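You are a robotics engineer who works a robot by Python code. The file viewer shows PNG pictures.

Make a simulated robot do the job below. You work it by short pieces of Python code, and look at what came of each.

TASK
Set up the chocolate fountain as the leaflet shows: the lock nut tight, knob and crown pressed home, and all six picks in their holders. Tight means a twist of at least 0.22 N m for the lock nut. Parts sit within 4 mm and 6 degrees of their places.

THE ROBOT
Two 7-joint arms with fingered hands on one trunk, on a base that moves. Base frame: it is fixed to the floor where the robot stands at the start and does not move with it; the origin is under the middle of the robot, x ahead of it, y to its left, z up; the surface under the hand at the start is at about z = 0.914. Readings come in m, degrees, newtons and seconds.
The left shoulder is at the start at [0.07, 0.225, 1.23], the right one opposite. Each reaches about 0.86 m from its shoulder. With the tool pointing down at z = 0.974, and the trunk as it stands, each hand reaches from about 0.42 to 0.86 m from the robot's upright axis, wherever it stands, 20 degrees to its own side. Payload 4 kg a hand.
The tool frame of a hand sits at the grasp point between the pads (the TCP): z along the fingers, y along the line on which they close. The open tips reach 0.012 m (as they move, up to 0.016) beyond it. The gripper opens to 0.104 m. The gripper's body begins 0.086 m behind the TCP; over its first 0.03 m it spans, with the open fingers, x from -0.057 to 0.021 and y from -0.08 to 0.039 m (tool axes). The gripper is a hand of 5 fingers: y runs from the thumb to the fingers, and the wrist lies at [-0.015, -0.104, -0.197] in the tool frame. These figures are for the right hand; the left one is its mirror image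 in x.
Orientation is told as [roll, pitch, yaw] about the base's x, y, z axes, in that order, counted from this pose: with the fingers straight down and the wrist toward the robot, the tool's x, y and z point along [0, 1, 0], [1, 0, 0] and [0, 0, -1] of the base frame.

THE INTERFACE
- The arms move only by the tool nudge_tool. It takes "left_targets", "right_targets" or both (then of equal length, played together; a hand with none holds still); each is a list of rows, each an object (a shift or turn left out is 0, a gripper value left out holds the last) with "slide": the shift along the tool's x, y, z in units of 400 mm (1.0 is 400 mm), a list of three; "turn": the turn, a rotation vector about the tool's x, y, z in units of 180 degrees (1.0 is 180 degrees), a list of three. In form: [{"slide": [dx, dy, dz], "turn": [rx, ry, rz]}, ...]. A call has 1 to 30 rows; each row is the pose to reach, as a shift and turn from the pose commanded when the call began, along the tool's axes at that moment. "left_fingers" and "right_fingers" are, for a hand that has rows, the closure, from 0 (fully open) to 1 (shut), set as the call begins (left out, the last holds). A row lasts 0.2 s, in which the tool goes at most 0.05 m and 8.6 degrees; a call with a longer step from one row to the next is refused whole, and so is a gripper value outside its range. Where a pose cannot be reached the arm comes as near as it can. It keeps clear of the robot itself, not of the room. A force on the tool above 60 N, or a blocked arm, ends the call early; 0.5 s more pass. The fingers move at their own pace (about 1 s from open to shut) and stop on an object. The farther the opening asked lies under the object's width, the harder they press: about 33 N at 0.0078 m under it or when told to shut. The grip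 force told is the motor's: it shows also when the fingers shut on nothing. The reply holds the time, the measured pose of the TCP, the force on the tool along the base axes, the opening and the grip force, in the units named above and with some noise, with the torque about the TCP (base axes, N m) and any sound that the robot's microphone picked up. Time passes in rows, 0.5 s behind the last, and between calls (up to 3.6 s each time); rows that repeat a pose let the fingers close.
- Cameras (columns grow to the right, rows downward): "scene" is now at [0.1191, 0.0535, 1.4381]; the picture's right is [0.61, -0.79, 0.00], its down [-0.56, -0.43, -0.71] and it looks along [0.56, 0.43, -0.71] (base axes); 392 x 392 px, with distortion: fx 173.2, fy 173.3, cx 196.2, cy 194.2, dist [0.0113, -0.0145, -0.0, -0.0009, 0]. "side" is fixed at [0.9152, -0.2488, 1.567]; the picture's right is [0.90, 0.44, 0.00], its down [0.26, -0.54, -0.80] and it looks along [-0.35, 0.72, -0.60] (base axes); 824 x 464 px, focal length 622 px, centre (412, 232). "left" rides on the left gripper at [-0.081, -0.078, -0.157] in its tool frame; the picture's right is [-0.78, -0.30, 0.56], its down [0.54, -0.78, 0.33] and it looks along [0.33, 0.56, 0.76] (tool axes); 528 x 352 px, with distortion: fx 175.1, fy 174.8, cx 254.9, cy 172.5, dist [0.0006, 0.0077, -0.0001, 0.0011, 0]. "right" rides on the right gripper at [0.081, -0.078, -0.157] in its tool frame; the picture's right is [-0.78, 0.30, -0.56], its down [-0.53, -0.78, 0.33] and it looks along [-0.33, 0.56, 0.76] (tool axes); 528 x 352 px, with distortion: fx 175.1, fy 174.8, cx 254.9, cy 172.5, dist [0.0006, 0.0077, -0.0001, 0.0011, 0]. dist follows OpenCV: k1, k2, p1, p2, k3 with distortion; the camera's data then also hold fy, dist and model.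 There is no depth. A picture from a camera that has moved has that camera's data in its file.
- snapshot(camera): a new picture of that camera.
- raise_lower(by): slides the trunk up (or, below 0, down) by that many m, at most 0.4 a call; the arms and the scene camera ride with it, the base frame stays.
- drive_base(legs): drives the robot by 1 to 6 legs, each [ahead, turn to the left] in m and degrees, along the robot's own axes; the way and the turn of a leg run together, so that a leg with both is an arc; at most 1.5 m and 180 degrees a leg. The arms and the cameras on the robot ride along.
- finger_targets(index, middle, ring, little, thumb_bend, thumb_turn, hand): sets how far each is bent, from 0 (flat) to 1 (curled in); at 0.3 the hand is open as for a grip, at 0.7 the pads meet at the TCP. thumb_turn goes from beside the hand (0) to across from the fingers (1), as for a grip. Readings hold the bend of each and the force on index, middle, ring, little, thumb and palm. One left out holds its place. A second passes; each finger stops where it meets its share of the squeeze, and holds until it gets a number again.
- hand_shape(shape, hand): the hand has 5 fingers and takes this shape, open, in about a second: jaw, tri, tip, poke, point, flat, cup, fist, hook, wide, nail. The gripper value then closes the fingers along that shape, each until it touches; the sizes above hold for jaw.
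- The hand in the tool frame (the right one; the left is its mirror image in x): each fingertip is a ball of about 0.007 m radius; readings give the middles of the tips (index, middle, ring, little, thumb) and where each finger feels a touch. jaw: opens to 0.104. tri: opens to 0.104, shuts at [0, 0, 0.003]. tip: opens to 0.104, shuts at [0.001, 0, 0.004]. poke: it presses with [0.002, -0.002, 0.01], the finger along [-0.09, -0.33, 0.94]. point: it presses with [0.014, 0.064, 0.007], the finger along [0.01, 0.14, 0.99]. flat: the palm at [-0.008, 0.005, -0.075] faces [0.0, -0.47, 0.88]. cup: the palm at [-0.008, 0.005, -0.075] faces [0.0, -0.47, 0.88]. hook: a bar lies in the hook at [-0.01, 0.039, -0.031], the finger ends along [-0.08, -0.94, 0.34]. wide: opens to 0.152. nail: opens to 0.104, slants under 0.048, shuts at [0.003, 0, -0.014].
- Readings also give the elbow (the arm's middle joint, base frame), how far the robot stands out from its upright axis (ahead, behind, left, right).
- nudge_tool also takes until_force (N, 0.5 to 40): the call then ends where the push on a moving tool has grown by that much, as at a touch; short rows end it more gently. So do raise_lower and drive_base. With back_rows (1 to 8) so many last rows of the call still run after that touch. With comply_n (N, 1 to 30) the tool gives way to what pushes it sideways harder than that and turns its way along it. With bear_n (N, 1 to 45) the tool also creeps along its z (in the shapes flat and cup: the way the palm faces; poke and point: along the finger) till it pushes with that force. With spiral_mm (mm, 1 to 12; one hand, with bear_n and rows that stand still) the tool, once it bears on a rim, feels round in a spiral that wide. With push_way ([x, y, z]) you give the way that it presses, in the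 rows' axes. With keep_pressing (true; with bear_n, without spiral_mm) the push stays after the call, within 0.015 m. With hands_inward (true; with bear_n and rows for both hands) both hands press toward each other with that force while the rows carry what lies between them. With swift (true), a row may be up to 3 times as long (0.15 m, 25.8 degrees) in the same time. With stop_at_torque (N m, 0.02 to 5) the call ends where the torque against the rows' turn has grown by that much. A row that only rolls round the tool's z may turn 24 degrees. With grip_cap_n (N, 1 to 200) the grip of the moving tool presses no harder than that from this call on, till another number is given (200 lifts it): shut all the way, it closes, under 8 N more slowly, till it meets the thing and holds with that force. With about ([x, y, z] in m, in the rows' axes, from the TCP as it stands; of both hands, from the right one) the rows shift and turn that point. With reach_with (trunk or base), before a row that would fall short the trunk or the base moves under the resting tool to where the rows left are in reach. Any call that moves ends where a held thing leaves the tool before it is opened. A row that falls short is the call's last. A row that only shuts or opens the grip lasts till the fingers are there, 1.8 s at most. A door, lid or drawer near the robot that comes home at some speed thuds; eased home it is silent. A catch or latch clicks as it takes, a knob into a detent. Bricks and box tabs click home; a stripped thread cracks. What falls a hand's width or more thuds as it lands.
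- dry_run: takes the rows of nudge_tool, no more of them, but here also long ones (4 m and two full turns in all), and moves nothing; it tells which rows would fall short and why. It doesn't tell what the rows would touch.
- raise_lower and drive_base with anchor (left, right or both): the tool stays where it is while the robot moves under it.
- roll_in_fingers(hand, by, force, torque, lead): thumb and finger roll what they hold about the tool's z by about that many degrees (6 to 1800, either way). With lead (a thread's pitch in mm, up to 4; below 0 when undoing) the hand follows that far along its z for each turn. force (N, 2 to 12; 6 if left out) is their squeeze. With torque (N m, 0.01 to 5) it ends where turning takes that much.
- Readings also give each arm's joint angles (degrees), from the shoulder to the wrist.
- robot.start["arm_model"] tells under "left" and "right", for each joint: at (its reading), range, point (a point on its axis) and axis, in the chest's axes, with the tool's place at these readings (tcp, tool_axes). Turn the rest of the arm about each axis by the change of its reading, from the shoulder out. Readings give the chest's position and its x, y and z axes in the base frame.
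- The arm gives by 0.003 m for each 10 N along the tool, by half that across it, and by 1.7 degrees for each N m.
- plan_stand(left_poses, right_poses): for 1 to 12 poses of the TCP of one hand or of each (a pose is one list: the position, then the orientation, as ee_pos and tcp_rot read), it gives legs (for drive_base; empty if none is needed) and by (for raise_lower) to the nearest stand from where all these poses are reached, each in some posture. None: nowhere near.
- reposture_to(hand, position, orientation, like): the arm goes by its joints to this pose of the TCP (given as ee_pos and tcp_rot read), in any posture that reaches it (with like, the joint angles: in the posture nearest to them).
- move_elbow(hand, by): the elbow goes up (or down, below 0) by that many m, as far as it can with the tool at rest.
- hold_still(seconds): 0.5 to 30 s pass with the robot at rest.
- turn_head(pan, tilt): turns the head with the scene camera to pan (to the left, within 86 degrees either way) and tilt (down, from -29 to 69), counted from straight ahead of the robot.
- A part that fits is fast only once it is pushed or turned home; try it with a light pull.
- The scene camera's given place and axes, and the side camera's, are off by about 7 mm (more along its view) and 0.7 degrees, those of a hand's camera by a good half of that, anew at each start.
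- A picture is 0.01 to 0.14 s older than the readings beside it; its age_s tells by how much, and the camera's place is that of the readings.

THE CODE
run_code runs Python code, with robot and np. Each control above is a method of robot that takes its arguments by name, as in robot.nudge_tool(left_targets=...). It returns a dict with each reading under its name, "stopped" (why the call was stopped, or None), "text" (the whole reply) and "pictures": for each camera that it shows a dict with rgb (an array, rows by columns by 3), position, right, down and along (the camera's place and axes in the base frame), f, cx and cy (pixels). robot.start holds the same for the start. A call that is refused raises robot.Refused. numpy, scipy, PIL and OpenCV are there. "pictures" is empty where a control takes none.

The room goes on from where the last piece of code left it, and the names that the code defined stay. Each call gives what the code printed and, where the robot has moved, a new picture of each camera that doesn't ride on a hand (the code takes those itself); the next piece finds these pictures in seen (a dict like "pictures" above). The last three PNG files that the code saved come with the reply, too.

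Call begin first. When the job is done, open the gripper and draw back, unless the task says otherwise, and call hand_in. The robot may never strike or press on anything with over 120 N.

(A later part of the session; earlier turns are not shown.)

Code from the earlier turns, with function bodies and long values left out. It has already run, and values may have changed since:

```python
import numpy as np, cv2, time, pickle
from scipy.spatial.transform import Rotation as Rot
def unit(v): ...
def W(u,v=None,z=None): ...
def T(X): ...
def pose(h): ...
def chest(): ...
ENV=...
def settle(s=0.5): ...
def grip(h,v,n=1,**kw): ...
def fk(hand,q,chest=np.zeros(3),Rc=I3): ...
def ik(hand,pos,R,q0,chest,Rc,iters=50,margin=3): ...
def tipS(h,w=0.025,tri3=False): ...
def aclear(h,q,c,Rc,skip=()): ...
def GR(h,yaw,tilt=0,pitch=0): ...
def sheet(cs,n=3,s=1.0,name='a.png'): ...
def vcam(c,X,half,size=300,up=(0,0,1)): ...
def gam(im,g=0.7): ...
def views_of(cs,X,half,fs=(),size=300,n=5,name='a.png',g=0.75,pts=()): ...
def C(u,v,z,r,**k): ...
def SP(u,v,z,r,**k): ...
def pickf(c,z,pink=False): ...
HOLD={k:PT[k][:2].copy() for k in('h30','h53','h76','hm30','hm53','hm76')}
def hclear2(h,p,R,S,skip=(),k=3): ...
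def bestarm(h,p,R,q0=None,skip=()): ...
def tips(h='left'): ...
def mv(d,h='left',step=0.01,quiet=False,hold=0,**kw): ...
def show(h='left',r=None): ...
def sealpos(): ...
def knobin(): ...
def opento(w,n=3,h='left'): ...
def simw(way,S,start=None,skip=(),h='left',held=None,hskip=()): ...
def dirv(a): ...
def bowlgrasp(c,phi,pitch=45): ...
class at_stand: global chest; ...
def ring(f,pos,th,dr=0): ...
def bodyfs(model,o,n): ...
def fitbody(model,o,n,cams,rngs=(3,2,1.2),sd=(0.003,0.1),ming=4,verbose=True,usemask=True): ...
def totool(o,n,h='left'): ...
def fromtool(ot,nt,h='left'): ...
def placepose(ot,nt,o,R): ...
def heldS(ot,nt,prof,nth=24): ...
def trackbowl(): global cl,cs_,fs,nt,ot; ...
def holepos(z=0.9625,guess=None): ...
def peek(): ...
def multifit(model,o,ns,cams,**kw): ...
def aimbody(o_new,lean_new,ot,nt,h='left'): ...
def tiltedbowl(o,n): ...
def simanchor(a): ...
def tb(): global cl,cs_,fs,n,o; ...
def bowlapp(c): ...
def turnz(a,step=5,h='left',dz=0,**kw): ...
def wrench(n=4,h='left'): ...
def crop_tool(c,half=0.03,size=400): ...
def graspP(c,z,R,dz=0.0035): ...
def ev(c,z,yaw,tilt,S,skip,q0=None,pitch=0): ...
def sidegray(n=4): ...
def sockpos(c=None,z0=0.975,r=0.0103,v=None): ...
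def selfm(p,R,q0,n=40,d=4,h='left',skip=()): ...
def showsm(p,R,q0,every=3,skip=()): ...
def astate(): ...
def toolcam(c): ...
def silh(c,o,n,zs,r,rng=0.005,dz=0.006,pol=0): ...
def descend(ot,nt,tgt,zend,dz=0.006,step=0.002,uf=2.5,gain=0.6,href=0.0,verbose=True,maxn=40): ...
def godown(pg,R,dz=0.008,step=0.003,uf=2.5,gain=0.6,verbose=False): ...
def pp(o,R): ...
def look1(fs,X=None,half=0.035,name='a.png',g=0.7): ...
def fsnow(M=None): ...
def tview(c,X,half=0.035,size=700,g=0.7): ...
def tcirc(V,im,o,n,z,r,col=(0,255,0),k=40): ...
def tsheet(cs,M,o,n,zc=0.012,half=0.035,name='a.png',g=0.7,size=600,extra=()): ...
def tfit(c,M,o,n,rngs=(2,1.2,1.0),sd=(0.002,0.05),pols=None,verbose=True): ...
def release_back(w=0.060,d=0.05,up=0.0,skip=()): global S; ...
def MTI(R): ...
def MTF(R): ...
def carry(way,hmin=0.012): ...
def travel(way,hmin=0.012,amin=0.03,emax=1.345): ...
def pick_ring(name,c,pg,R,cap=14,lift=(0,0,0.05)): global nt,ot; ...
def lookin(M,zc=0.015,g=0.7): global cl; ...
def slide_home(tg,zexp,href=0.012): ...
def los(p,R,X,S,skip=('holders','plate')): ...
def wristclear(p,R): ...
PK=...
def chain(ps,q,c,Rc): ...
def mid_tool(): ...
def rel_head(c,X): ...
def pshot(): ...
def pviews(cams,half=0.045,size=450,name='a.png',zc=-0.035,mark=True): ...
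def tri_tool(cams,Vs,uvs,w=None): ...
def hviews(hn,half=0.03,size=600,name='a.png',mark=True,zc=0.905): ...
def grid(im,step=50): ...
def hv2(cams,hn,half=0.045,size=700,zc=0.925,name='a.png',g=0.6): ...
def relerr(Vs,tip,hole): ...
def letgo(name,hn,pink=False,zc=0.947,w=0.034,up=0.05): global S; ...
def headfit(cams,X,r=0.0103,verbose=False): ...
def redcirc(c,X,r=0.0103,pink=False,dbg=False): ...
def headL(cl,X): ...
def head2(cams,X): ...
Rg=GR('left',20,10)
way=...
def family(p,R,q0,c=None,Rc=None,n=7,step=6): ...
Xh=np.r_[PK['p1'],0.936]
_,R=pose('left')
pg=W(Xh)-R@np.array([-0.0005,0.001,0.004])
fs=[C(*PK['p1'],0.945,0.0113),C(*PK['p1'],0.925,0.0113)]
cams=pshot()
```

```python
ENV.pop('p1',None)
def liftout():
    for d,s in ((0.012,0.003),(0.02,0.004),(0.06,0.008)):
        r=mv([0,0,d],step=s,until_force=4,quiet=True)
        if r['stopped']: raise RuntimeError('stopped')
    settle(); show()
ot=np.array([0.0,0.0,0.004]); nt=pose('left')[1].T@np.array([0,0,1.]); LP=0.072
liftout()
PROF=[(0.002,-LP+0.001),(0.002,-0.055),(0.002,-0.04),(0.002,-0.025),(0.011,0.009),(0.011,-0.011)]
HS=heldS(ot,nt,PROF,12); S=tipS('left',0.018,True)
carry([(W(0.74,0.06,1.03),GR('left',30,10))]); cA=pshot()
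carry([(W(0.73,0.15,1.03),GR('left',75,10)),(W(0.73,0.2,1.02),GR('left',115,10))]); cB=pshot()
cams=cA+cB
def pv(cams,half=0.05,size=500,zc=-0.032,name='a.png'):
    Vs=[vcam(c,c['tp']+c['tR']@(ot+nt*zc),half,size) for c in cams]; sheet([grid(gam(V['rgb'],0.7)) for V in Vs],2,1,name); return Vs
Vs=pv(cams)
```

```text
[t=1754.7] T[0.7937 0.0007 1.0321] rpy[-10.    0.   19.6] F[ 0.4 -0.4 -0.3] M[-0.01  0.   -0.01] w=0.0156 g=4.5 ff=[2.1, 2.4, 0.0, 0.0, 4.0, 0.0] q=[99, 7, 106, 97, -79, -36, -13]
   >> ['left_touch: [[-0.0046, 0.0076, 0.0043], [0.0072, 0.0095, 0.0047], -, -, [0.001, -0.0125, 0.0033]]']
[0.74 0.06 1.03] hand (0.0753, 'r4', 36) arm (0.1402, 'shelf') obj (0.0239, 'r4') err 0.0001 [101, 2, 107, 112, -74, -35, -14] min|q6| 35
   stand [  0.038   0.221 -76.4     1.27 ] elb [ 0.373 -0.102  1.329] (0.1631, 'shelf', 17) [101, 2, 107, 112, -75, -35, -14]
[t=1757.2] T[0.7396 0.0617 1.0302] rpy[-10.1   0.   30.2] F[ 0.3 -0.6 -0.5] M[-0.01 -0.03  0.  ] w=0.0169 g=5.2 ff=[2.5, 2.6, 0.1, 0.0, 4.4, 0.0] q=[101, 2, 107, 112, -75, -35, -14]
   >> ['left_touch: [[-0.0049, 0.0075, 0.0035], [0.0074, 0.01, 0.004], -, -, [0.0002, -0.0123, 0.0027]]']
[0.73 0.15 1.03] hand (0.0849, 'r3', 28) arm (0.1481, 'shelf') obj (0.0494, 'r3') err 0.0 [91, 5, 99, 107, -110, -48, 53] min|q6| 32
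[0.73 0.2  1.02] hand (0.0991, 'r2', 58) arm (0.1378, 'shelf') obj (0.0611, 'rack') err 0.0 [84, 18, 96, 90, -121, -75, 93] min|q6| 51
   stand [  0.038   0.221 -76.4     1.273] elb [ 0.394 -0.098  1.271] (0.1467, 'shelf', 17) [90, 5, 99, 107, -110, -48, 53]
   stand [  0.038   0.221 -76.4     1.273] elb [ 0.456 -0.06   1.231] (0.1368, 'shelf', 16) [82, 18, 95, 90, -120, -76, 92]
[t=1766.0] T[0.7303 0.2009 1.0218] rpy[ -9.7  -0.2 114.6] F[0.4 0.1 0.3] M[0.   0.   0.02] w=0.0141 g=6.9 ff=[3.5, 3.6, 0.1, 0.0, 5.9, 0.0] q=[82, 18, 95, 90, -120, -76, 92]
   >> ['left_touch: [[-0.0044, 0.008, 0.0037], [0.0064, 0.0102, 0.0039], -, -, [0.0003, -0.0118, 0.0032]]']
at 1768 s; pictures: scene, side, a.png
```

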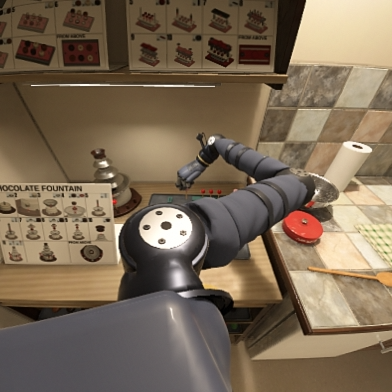

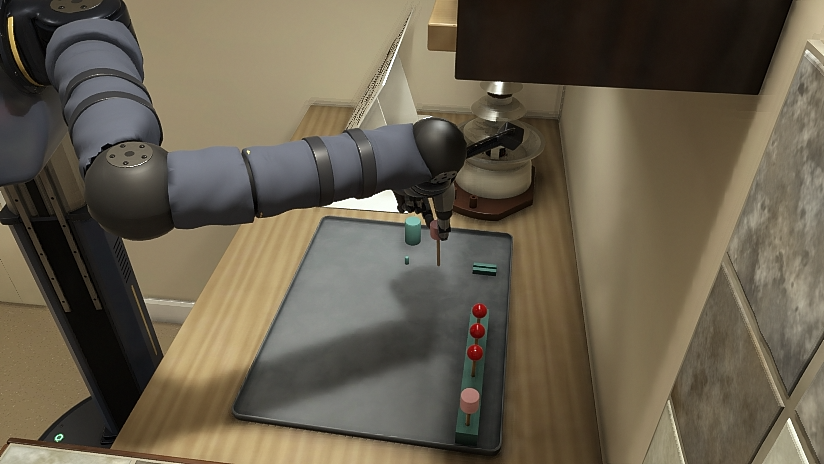

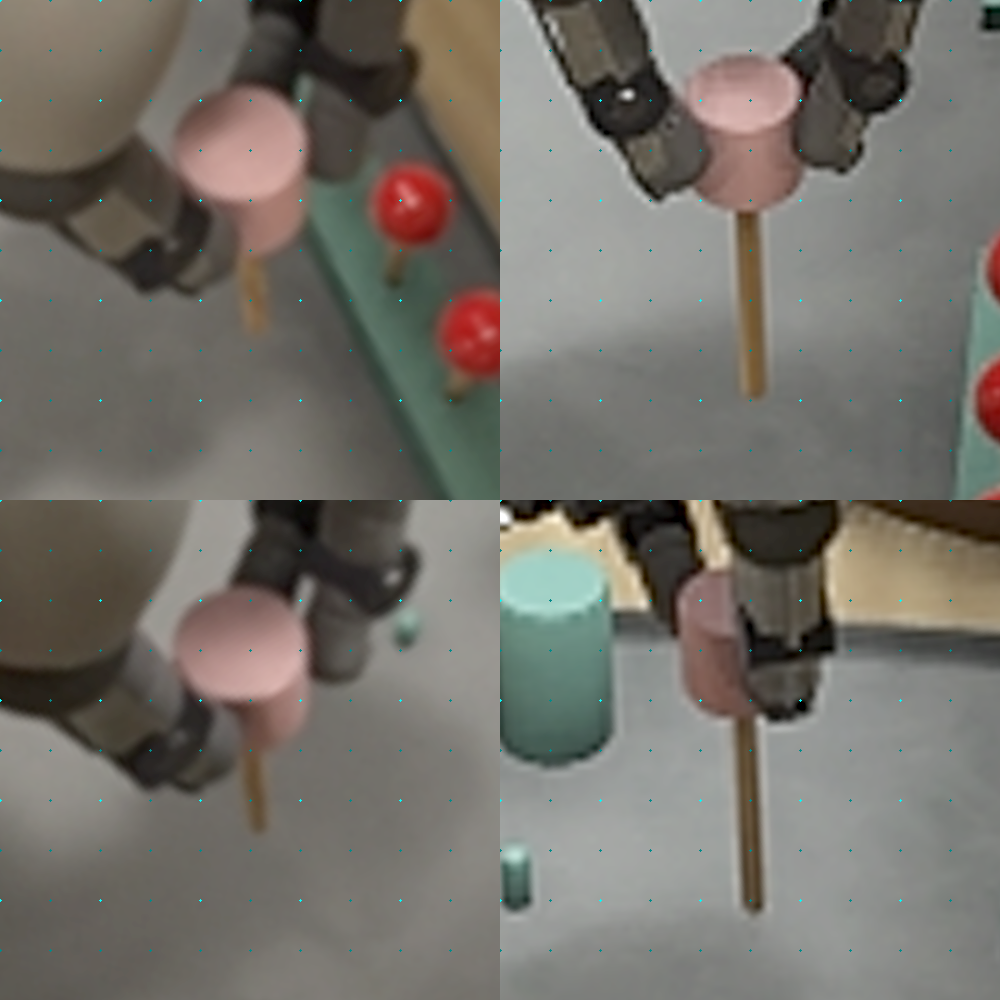

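```python
H,rh=tri_tool(cams,Vs,[(240,143),(243,94),(240,143),(236,103)]); Tp,rt=tri_tool(cams,Vs,[(257,330),(254,396),(258,330),(253,411)])
n2=unit(H-Tp); print(H,rh,Tp,rt,np.linalg.norm(H-Tp),n2,np.degrees(np.arccos(n2@nt)))
nt=n2; ot=H-0.010*nt; LP=float(np.linalg.norm(ot-Tp)); print(ot,LP)
PROF=[(0.002,-LP+0.001),(0.002,-0.055),(0.002,-0.04),(0.002,-0.025),(0.011,0.01),(0.011,-0.01)]
HS=heldS(ot,nt,PROF,12)
Rh=GR('left',142,10); tg=HOLD['h53']
way=[pp([0.73,0.38,1.02],GR('left',128,10)),pp(np.r_[tg,1.0],Rh)]
st=simw(way,S,held=HS)
_=simw([pp(np.r_[tg,0.948],Rh)],S,start=st,held=HS,hskip=('holders','plate'))
```

```text
[ 0.0018  0.0003 -0.0024] [0.0006 0.0011 0.0005 0.0007] [0.0116 0.0006 0.0777] [0.0003 0.0009 0.0006 0.0007] 0.08065949485230996 [-0.1223 -0.0043 -0.9925] 2.996665488218153
[0.003  0.0003 0.0075] 0.07065949485230996
[0.732 0.381 1.028] hand (0.0917, 'leaflet', 44) arm (0.1212, 'shelf') obj (0.0544, 'plug') err 0.0002 [82, 43, 98, 84, -120, -74, 85] min|q6| 74
[0.737 0.487 1.008] hand (0.0327, 'bowl', 28) arm (0.1214, 'crown') obj (0.0165, 'bowl') err 0.0002 [75, 63, 106, 65, -123, -79, 97] min|q6| 75
[0.737 0.487 0.956] hand (0.0031, 'bowl', 28) arm (0.1084, 'crown') obj (0.0074, 'bowl') err 0.0002 [70, 64, 118, 62, -126, -74, 102] min|q6| 74
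at 1768 s; pictures: none, as the robot has not moved
```

```python
Fc=np.array([0.8119,0.5706])
def pl(hn,ztip,R,lean=2.0,off=(0,0)):
    """tool pose: tip over the hole at height ztip, pick leaning outward"""
    h=HOLD[hn]; rad=unit(h-Fc); up=W(np.r_[rad*np.sin(np.radians(lean)),np.cos(np.radians(lean))])
    a=R@nt; ax=np.cross(a,up); s=np.linalg.norm(ax); R2=Rot.from_rotvec(ax/s*np.arcsin(s)).as_matrix()@R
    return W(np.r_[h+off,ztip])-R2@(ot-nt*LP),R2
for y in (142,148,154):
    for ln in (0,2,3):
        Rh=GR('left',y,10); w=[hclear2('left',*pl('h53',z,Rh,ln),S,(),2) for z in (0.876,0.885,0.895,0.905)]
        print(y,ln,min(w),hclear2('left',*pl('h53',0.876,Rh,ln),tipS('left',0.03,True),(),2),bestarm('left',*pl('h53',0.876,Rh,ln))[:2])
```

```text
142 0 [(3.5, 'bowl', 28), (16.8, 'q30', 27)] [(6.5, 'bowl', 27), (7.5, 'q30', 27)] ((0.1083, 'crown', 17), array([  66.,   63.,  119.,   62., -122.,  -76.,  101.]))
142 2 [(6.0, 'bowl', 28), (16.9, 'q30', 27)] [(7.5, 'q30', 27), (9.2, 'bowl', 27)] ((0.1159, 'crown', 17), array([  66.,   61.,  118.,   65., -120.,  -74.,  101.]))
142 3 [(7.2, 'bowl', 28), (17.0, 'q30', 27)] [(7.6, 'q30', 27), (10.5, 'bowl', 27)] ((0.1197, 'crown', 17), array([  66.,   60.,  117.,   66., -120.,  -73.,  101.]))
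148 0 [(5.4, 'bowl', 28), (16.1, 'q30', 27)] [(6.7, 'q30', 27), (8.5, 'bowl', 57)] ((0.101, 'crown', 17), array([  65.,   66.,  121.,   57., -124.,  -80.,  108.]))
148 2 [(7.9, 'bowl', 28), (16.3, 'q30', 27)] [(7.0, 'q30', 27), (11.4, 'bowl', 57)] ((0.1084, 'crown', 17), array([  65.,   64.,  119.,   61., -122.,  -78.,  108.]))
148 3 [(9.1, 'bowl', 28), (16.4, 'q30', 27)] [(7.2, 'q30', 27), (12.9, 'bowl', 57)] ((0.1121, 'crown', 17), array([  65.,   63.,  119.,   62., -121.,  -77.,  108.]))
154 0 [(6.1, 'bowl', 57), (10.9, 'q30', 27)] [(5.7, 'bowl', 57), (6.5, 'q30', 27)] ((0.0933, 'crown', 17), array([  64.,   69.,  124.,   53., -125.,  -84.,  115.]))
154 2 [(9.0, 'bowl', 57), (11.3, 'q30', 27)] [(7.1, 'q30', 27), (8.6, 'bowl', 57)] ((0.1004, 'crown', 17), array([  64.,   66.,  121.,   57., -123.,  -82.,  114.]))
154 3 [(10.5, 'bowl', 57), (11.6, 'q30', 27)] [(7.5, 'q30', 27), (10.1, 'bowl', 57)] ((0.104, 'crown', 17), array([  65.,   65.,  120.,   58., -122.,  -81.,  114.]))
at 1768 s; pictures: none, as the robot has not moved
```

```python
Rh=GR('left',147,10); hn='h53'; tg=HOLD[hn]
carry([pp([0.73,0.38,1.02],GR('left',130,10)),pl(hn,0.935,Rh,2.5)])
r=descend(ot,nt,tg,0.907+LP,dz=0.009,step=0.004,href=-LP,verbose=False); show()
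cams=pshot(); Vs=hv2(cams,hn,0.04,700,0.92); o,n=fromtool(ot,nt); print(o-n*LP,[T(V['right']).round(2) for V in Vs])
```

```text
[0.732 0.381 1.028] hand (0.0935, 'leaflet', 44) arm (0.1208, 'shelf') obj (0.0544, 'plug') err 0.0002 [82, 44, 98, 83, -120, -76, 87] min|q6| 75
[0.735 0.485 1.014] hand (0.0398, 'bowl', 28) arm (0.1218, 'shelf') obj (0.0175, 'bowl') err 0.0 [75, 63, 105, 66, -122, -81, 102] min|q6| 76
   stand [  0.038   0.221 -76.4     1.274] elb [0.556 0.047 1.237] (0.1231, 'shelf', 14) [81, 44, 98, 83, -120, -76, 87]
   stand [  0.038   0.221 -76.4     1.272] elb [0.595 0.151 1.237] (0.1246, 'shelf', 11) [76, 63, 105, 66, -122, -81, 101]
[t=1773.9] T[0.7337 0.485  1.0132] rpy[ -9.5   0.6 146.7] F[-0.1 -0.4 -0.3] M[-0.01  0.03 -0.01] w=0.0157 g=6.5 ff=[3.1, 3.7, 0.0, 0.0, 5.9, 0.1] q=[76, 63, 105, 66, -122, -81, 101]
   >> ['left_touch: [[-0.0054, 0.008, 0.0035], [0.0071, 0.01, 0.0047], -, -, [0.0011, -0.0121, 0.0034]]']
[t=1780.3] T[0.7336 0.4844 0.9841] rpy[ -9.5   0.6 147.3] F[-0.6 -0.1 -0.1] M[ 0.01  0.03 -0.03] w=0.0159 g=6.8 ff=[3.5, 3.5, 0.0, 0.0, 5.8, 0.1] q=[73, 63, 111, 64, -123, -78, 105]
   >> ['left_touch: [[-0.0047, 0.0069, 0.004], [0.0068, 0.0101, 0.0036], -, -, [0.0016, -0.0124, 0.003]]']
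[0.7367 0.4836 0.9056] [array([-0.03,  1.  ,  0.  ]), array([1.  , 0.04, 0.  ])]
at 1782 s; pictures: scene, side, a.png
```

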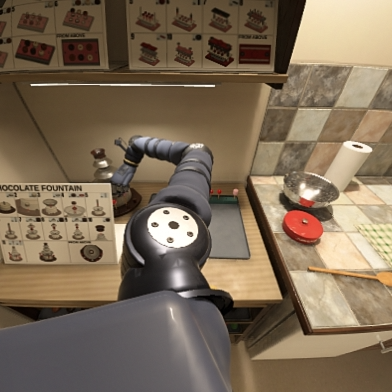

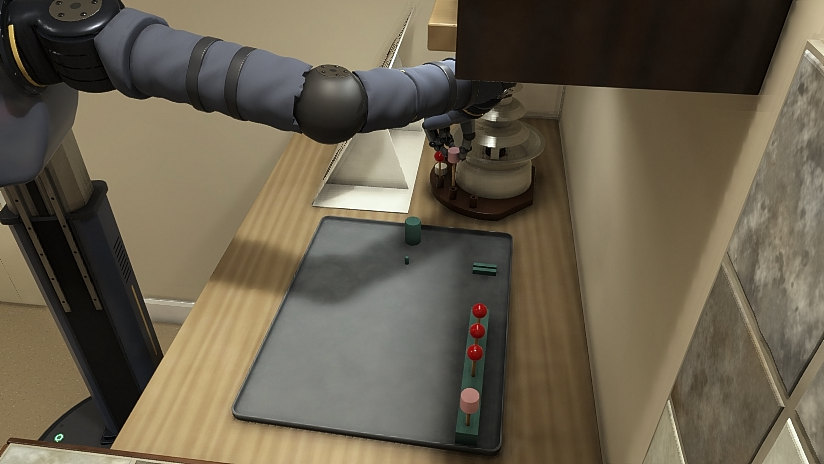

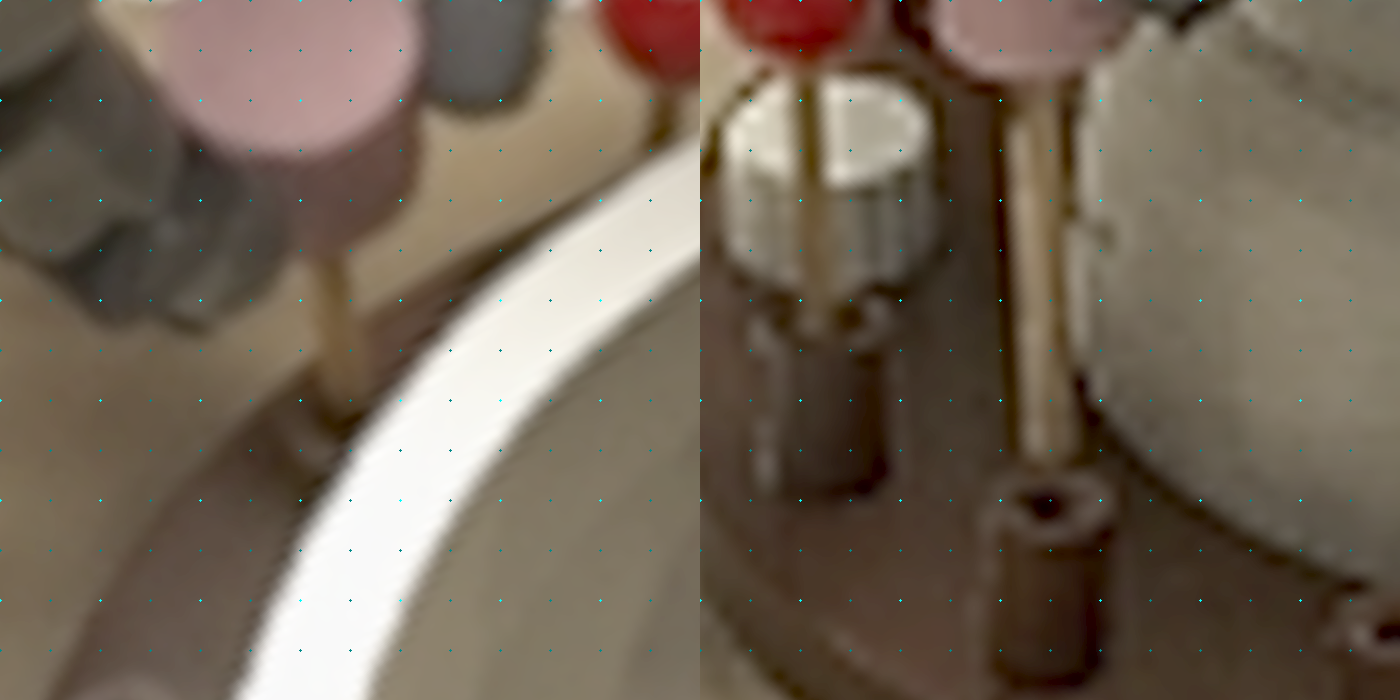

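```python
r=mv([-0.0003,-0.0003,-0.004],step=0.001,until_force=2.3,quiet=True)
cams=pshot(); Vs=hv2(cams,hn,0.025,600,0.905); o,n=fromtool(ot,nt); print(o-n*LP); show()
```

```text
[0.7354 0.4858 0.9016]
[t=1785.9] T[0.7345 0.4848 0.9801] rpy[ -9.5   0.6 147.3] F[-0.3 -0.9 -0.1] M[-0.02 -0.03  0.02] w=0.017 g=6.7 ff=[3.2, 3.7, 0.0, 0.0, 5.5, 0.0] q=[72, 63, 112, 64, -123, -78, 105]
   >> ['left_touch: [[-0.0047, 0.0079, 0.0036], [0.0068, 0.0096, 0.0025], -, -, [0.0009, -0.012, 0.0022]]']
at 1786 s; pictures: scene, side, a.png
```

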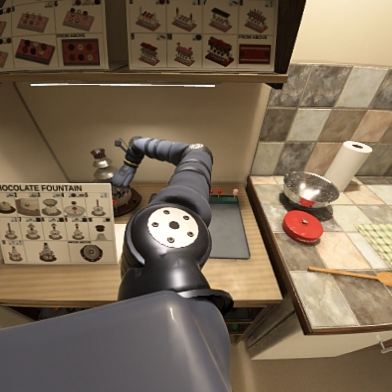

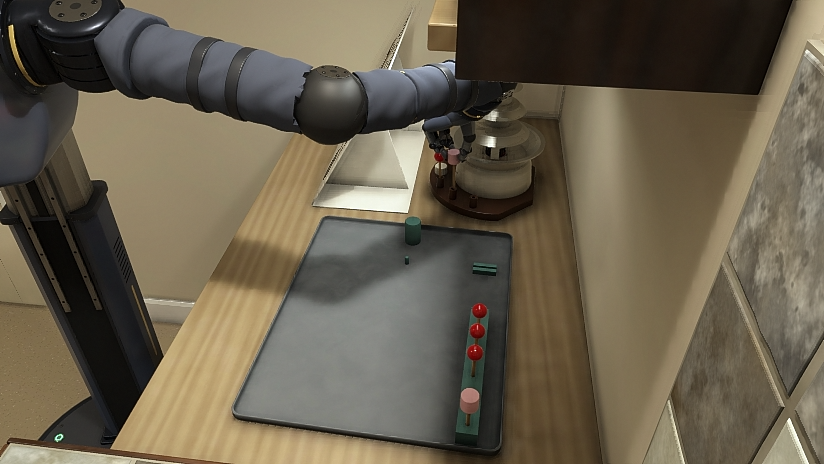

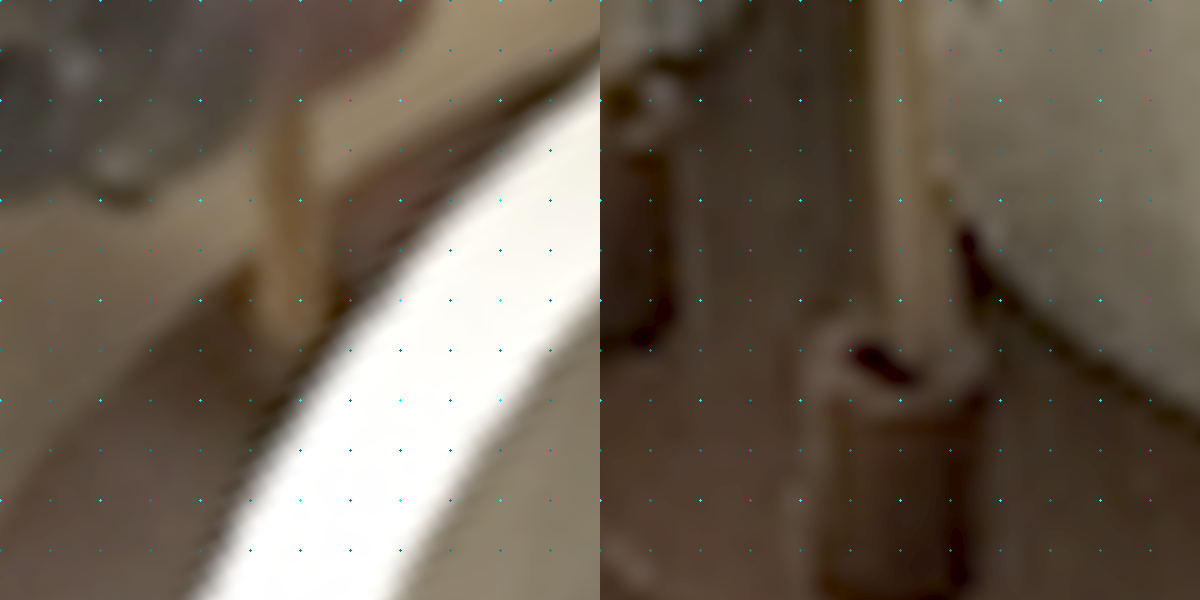

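```python
r=mv([-0.0016,0,0.0003],step=0.0008,hold=1,quiet=True)
cams=pshot(); Vs=hv2(cams,hn,0.025,600,0.905); o,n=fromtool(ot,nt); print(o-n*LP); show()
```

```text
[0.7342 0.4845 0.9038]
[t=1788.8] T[0.7333 0.4835 0.9823] rpy[ -9.5   0.6 147.3] F[ 0.2  0.8 -0.5] M[ 0.03 -0.    0.  ] w=0.017 g=6.4 ff=[3.2, 3.6, 0.0, 0.0, 5.6, 0.0] q=[72, 63, 112, 64, -123, -78, 105]
   >> ['left_touch: [[-0.0054, 0.0081, 0.0036], [0.0075, 0.0101, 0.0033], -, -, [0.0013, -0.012, 0.0016]]']
at 1789 s; pictures: scene, side, a.png
```

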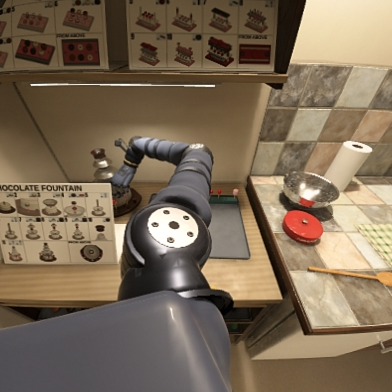

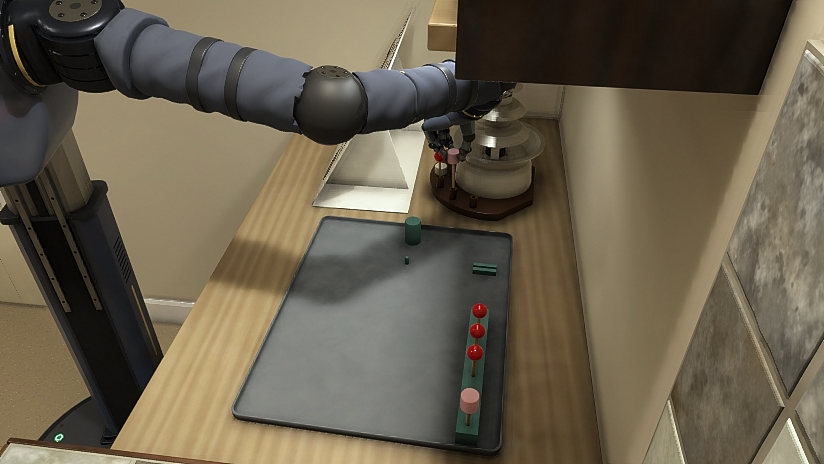

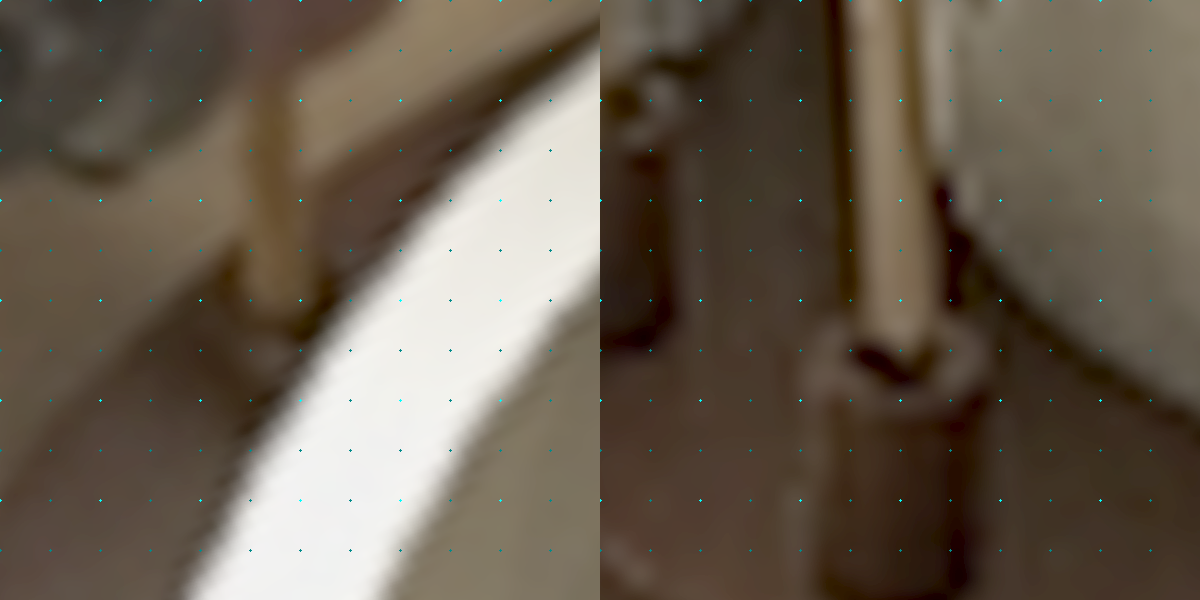

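```python
r=mv([-0.0003,0,-0.009],step=0.0008,until_force=2.3)
cams=pshot(); Vs=hv2(cams,hn,0.035,600,0.915); o,n=fromtool(ot,nt); print(o-n*LP); show()
```

```text
[t=1791.5] T[0.734  0.4836 0.9731] rpy[ -9.5   0.6 147.3] F[-0.7  0.5  0.6] M[-0.01 -0.04  0.01] w=0.017 g=6.5 ff=[3.5, 3.7, 0.1, 0.1, 5.4, 0.0] q=[74, 64, 113, 64, -126, -76, 106]
   >> ['left_touch: [[-0.0043, 0.0082, 0.0041], [0.007, 0.0102, 0.0035], -, -, [0.0007, -0.0117, 0.0029]]']
[0.735  0.4847 0.8947]
[t=1793.5] T[0.7341 0.4837 0.9732] rpy[ -9.5   0.6 147.3] F[-1.   0.2 -0.4] M[0.02 0.02 0.01] w=0.017 g=6.9 ff=[3.5, 3.7, 0.1, 0.0, 5.4, 0.1] q=[74, 64, 113, 64, -126, -76, 106]
   >> ['left_touch: [[-0.0034, 0.0086, 0.0037], [0.0067, 0.0109, 0.0034], -, -, [0.0019, -0.0121, 0.0019]]']
at 1794 s; pictures: scene, side, a.png
```

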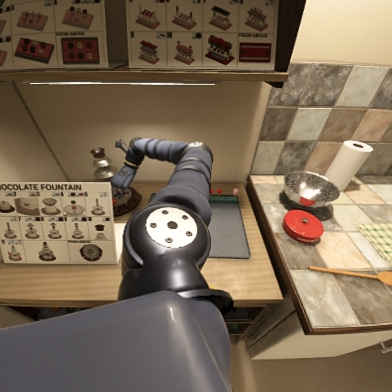

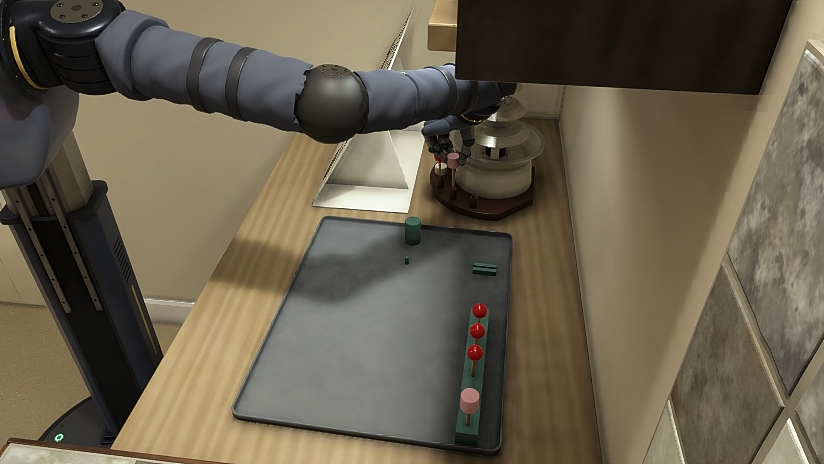

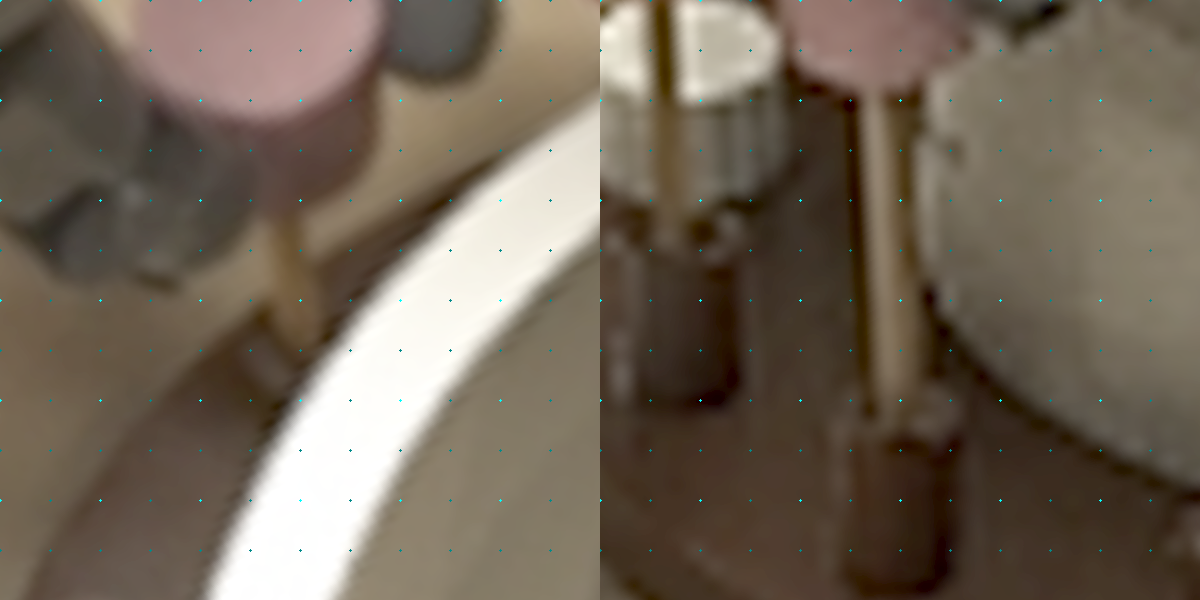

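```python
r=descend(ot,nt,np.array([0.7353,0.485]),0.944,dz=0.006,step=0.001,uf=2.3,href=-LP+0.008); print(r)
settle(1); show(); o,n=fromtool(ot,nt); print(o,o-n*LP)
cams=pshot(); Vs=hv2(cams,hn,0.045,600,0.93)
```

```text
o [0.7329 0.4823 0.9653] e [0.6 0.6] F [ 0.3  0.6 -0.7] M [-0.03  0.05 -0.02] 0.017
  o [0.7324 0.4838 0.9598] e [ 1.1 -0.9] F [0.6 0.1 0.4] M [-0.01  0.03  0.03] 0.017
  o [0.7324 0.4822 0.9514] e [1.1 0.6] F [-0.2  0.8  1.4] M [0.02 0.06 0.01] 0.017
[t=1800.5] T[0.7329 0.4827 0.9565] rpy[ -9.5   0.6 147.3] F[-0.3 -0.3  1.4] M[0.01 0.02 0.  ] w=0.0173 g=7.0 ff=[3.9, 3.9, 0.0, 0.0, 5.7, 0.0] q=[72, 64, 117, 63, -126, -75, 108]
   >> ['left_touch: [[-0.0048, 0.0082, 0.0042], [0.0068, 0.0101, 0.0026], -, -, [0.0014, -0.0117, 0.0026]]', "stopped in row 7 (left hand): the force on the tool changed by as much as was asked; the commanded pose now lies on the row's line, as far along as the tool got"]
True
[t=1801.5] T[0.7329 0.4827 0.9565] rpy[ -9.5   0.6 147.3] F[0.6 1.1 0.6] M[ 0.03  0.02 -0.04] w=0.0173 g=7.6 ff=[3.9, 3.9, 0.0, 0.1, 5.7, 0.0] q=[72, 64, 117, 63, -126, -75, 108]
   >> ['left_touch: [[-0.0045, 0.0081, 0.0037], [0.0067, 0.0107, 0.0037], -, -, [0.001, -0.0111, 0.0021]]']
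[0.7318 0.4814 0.9486] [0.7338 0.4837 0.878 ]
at 1804 s; pictures: scene, side, a.png
```

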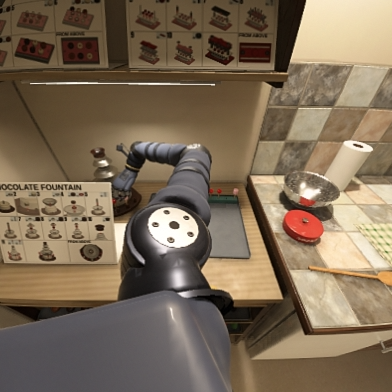

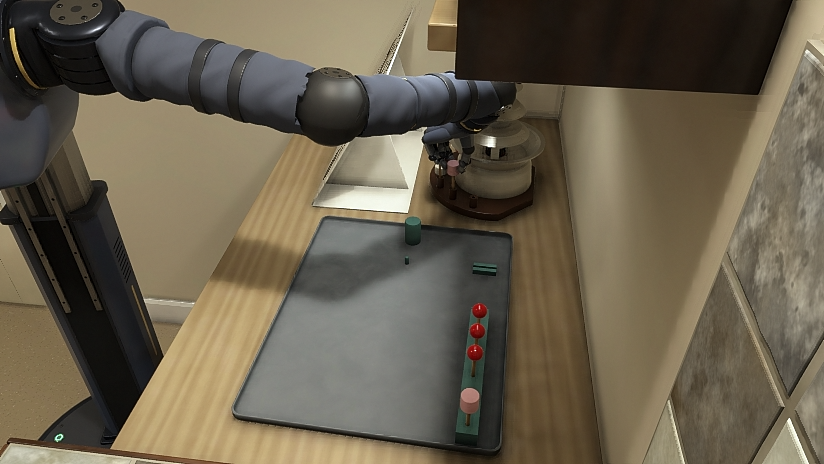

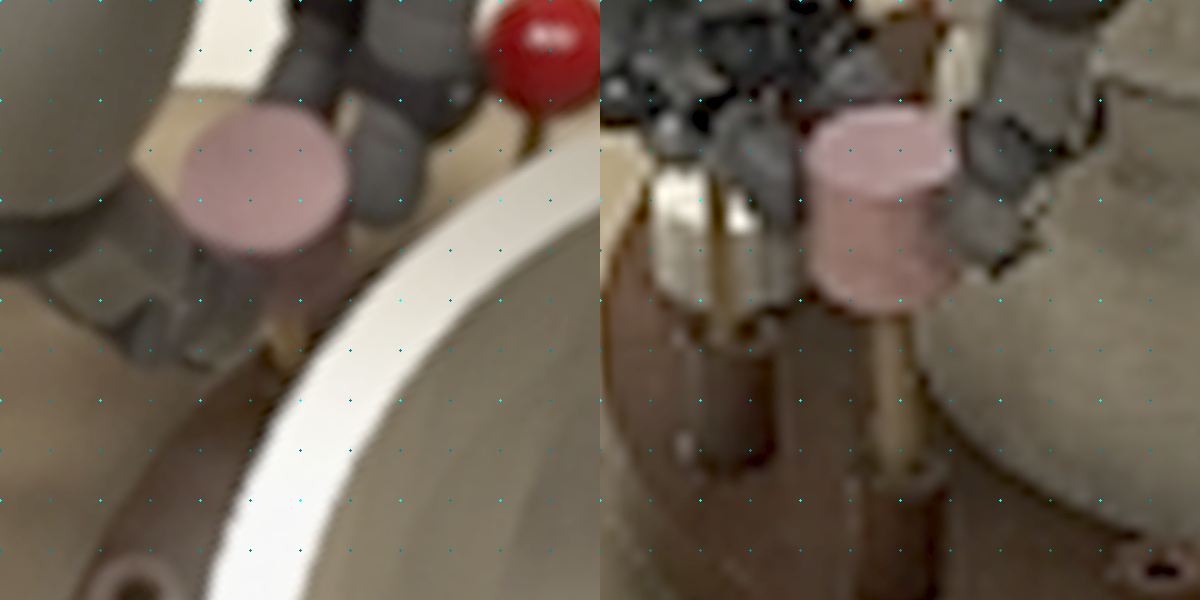

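```python
mv([0.0022,0.0024,0.0003],step=0.0008,until_force=2.4,quiet=True)
cams=pshot(); Vs=hv2(cams,hn,0.045,500,0.93,'a.png'); o,n=fromtool(ot,nt); print(o); show()
for w in (0.021,0.030): opento(w,3)
settle(1.5); show()
cams=pshot(); Vs=hv2(cams,hn,0.045,500,0.93,'b.png')
```

```text
[0.7343 0.4846 0.9494]
[t=1807.1] T[0.7354 0.486  0.9573] rpy[ -9.5   0.6 147.3] F[-0.6  0.4  1.1] M[0.   0.04 0.  ] w=0.016 g=4.7 ff=[2.1, 3.3, 0.0, 0.0, 4.2, 0.1] q=[72, 64, 117, 62, -127, -75, 108]
   >> ['left_touch: [[-0.0058, 0.0065, 0.0023], [0.0067, 0.009, 0.0026], -, -, [0.001, -0.0121, 0.0035]]']
[t=1811.0] T[0.7356 0.486  0.957 ] rpy[ -9.5   0.6 147.3] F[ 0.1 -1.   0. ] M[ 0.02  0.   -0.03] w=0.0293 g=0.2 ff=[0.0, 0.0, 0.0, 0.0, 0.0, 0.1] q=[72, 64, 117, 62, -127, -75, 108]
at 1813 s; pictures: scene, side, a.png, b.png
```

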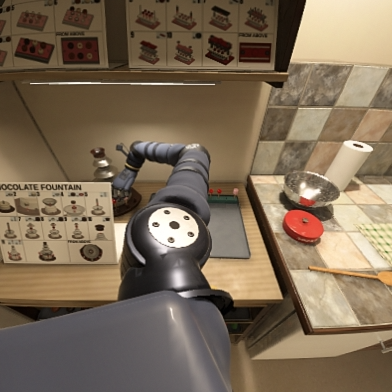

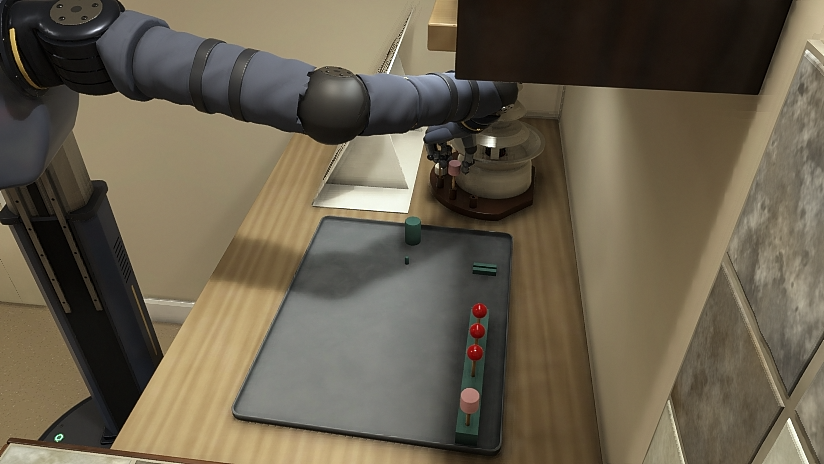

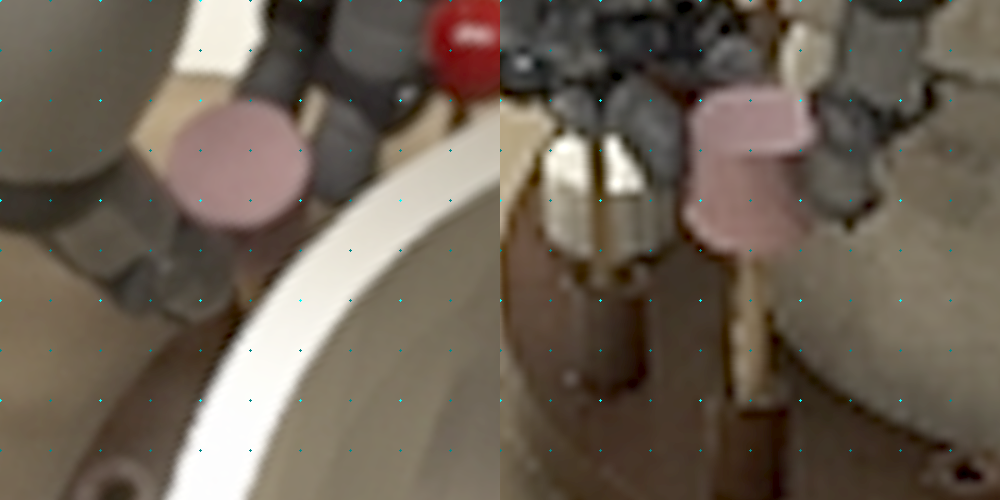

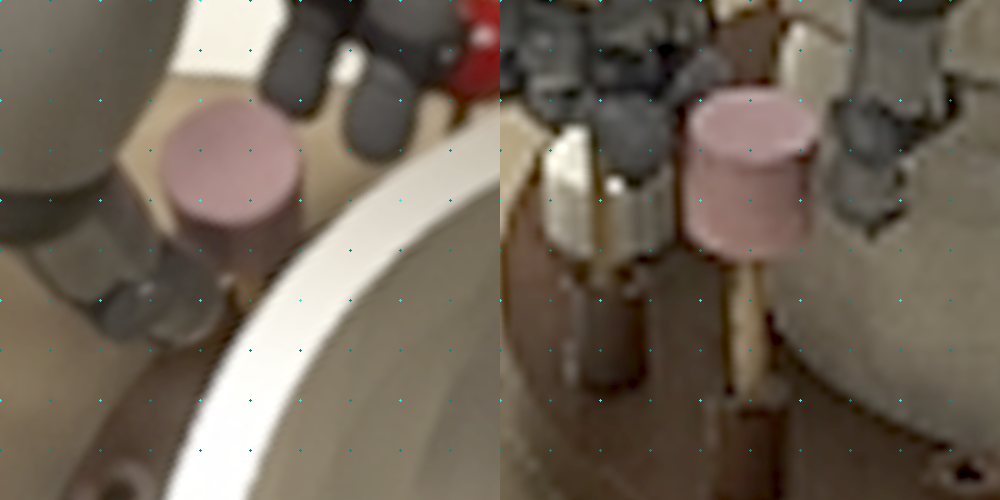

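```python
S=tipS('left',0.030,True)
mv([-0.0012,-0.0012,0.006],step=0.002,until_force=2.5,quiet=True)
mv([0,0,0.018],step=0.003,until_force=2.5,quiet=True); mv([-0.004,-0.004,0.03],step=0.006,until_force=3,quiet=True); settle(); show()
ENV['q53']=pickf(HOLD['h53'],0.948,True)
cams=pshot(); h=HOLD['h53']
fs=[C(*h,0.957,0.011),C(*h,0.937,0.011),C(*h,0.898,0.0075),SP(*HOLD['h30'],0.947,0.0103)]
views_of(cams,np.r_[h,0.93],0.055,fs,650,2)
```

```text
[t=1818.0] T[0.7304 0.48   1.011 ] rpy[ -9.5   0.6 147.3] F[ 0.6 -0.2 -0.1] M[0.01 0.02 0.01] w=0.0293 g=0.0 ff=[0.1, 0.0, 0.0, 0.0, 0.0, 0.1] q=[77, 62, 104, 68, -122, -81, 101]
at 1820 s; pictures: scene, side, a.png
```

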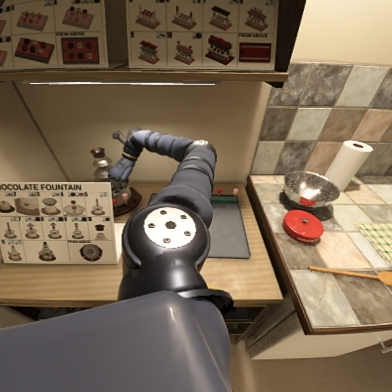

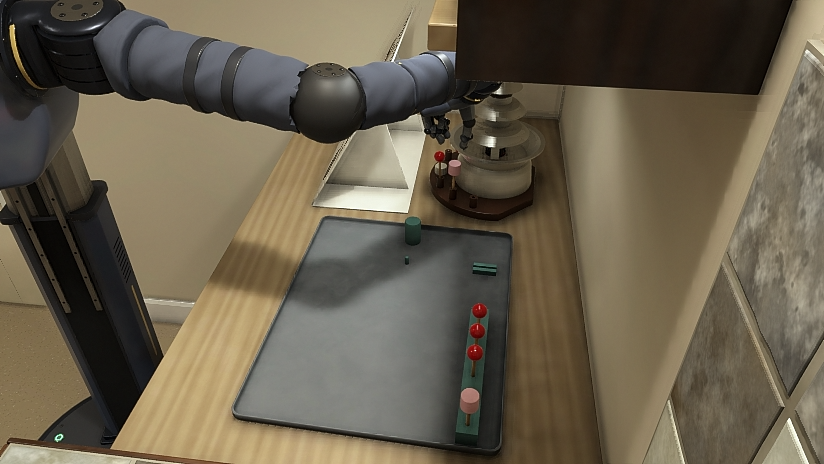

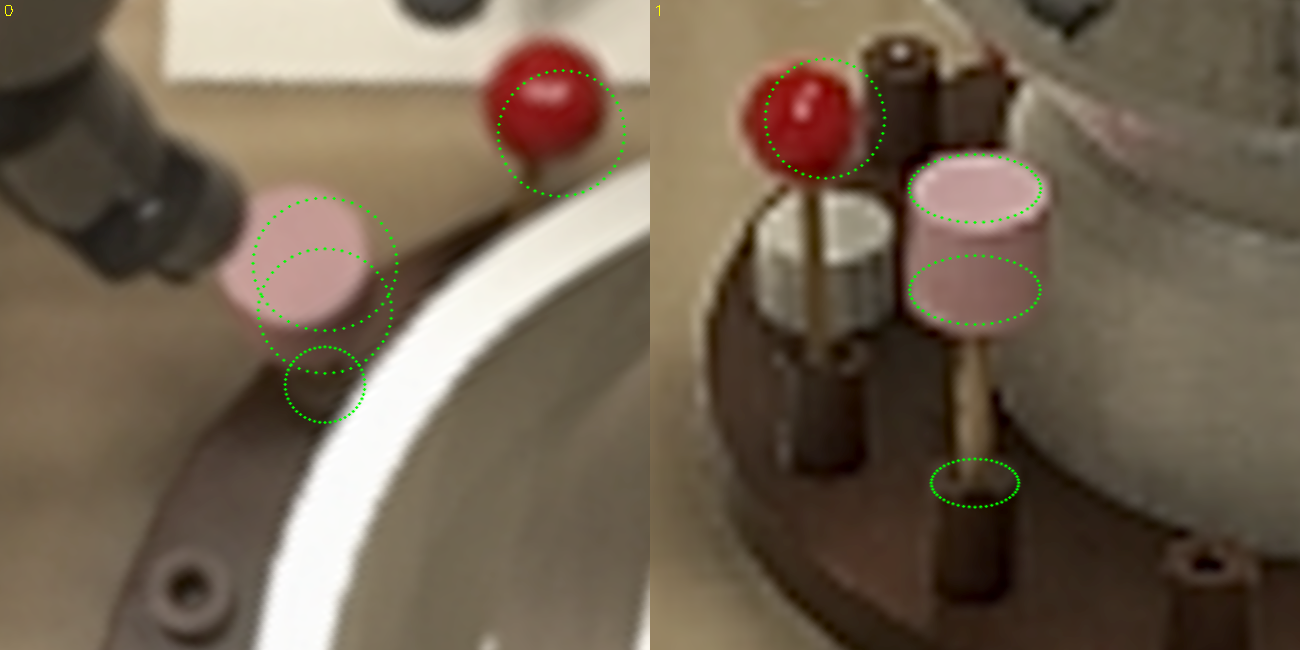

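```python
ENV['q53']=pickf([0.7355,0.4825],0.948,True); ENV['q30']=pickf([0.7038,0.523],0.947)
ot=np.array([0.001,0.001,0.004]); LP=0.0706
for t in (14,20):
  nt=GR('left',0,t).T@np.array([0,0,1.])
  for y in (156,162,168,174):
    Rh=GR('left',y,t); w=[hclear2('left',*pl('h76',z,Rh,2),tipS('left',0.017,True),(),2) for z in (0.876,0.885,0.895,0.905)]
    print(t,y,min(w),hclear2('left',*pl('h76',0.876,Rh,2),tipS('left',0.03,True),(),2),bestarm('left',*pl('h76',0.876,Rh,2)))
for t in (14,20):
  for y in (25,35,46):
    R=GR('left',y,t); print(t,y,hclear2('left',graspP(PK['r2'],0.934,R),R,tipS('left',0.034,True),('r2',),2))
```

```text
14 156 [(4.4, 'q53', 26), (7.6, 'bowl', 26)] [(-0.0, 'q53', 26), (8.0, 'bowl', 27)] ((0.0782, 'back', 17), array([  64.,   67.,  123.,   44., -129.,  -85.,  130.]), np.float64(0.0001))
14 162 [(3.9, 'q53', 26), (9.5, 'bowl', 27)] [(-0.4, 'q53', 26), (10.5, 'bowl', 27)] ((0.0681, 'back', 17), array([  60.,   71.,  129.,   37., -131.,  -90.,  138.]), np.float64(0.0))
14 168 [(4.0, 'q53', 26), (11.4, 'bowl', 27)] [(-0.1, 'q53', 26), (13.0, 'bowl', 27)] ((0.059, 'back', 17), array([  53.,   75.,  141.,   28., -133.,  -95.,  146.]), np.float64(0.0001))
14 174 [(4.5, 'q53', 26), (13.4, 'bowl', 27)] [(0.8, 'q53', 26), (14.1, 'bowl', 57)] ((0.0509, 'back', 17), array([  13.,   75.,  144.,   13.,  -95., -107.,  155.]), np.float64(0.0002))
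20 156 [(4.6, 'q53', 26), (8.2, 'bowl', 27)] [(0.2, 'q53', 26), (8.7, 'bowl', 27)] ((0.0861, 'back', 17), array([  63.,   62.,  120.,   49., -128.,  -81.,  133.]), np.float64(0.0001))
20 162 [(4.5, 'q53', 26), (10.2, 'bowl', 27)] [(0.2, 'q53', 26), (11.2, 'bowl', 27)] ((0.0741, 'back', 17), array([  61.,   66.,  124.,   42., -129.,  -87.,  140.]), np.float64(0.0))
20 168 [(4.8, 'q53', 26), (12.1, 'bowl', 27)] [(0.9, 'q53', 26), (13.8, 'bowl', 27)] ((0.063, 'back', 17), array([  56.,   70.,  131.,   34., -130.,  -92.,  148.]), np.float64(0.0001))
20 174 [(5.6, 'q53', 26), (14.2, 'bowl', 27)] [(2.1, 'q53', 26), (15.2, 'bowl', 57)] ((0.0528, 'back', 17), array([  40.,   74.,  144.,   22., -126., -100.,  156.]), np.float64(0.0001))
14 25 [(18.7, 'r3', 58), (41.3, 'rack', 36)]
14 35 [(14.6, 'r3', 58), (41.3, 'rack', 36)]
14 46 [(10.0, 'r3', 58), (41.3, 'rack', 36)]
20 25 [(18.8, 'r3', 58), (40.5, 'rack', 36)]
20 35 [(14.6, 'r3', 58), (40.5, 'rack', 36)]
20 46 [(10.0, 'r3', 58), (40.5, 'rack', 36)]
at 1820 s; pictures: none, as the robot has not moved
```

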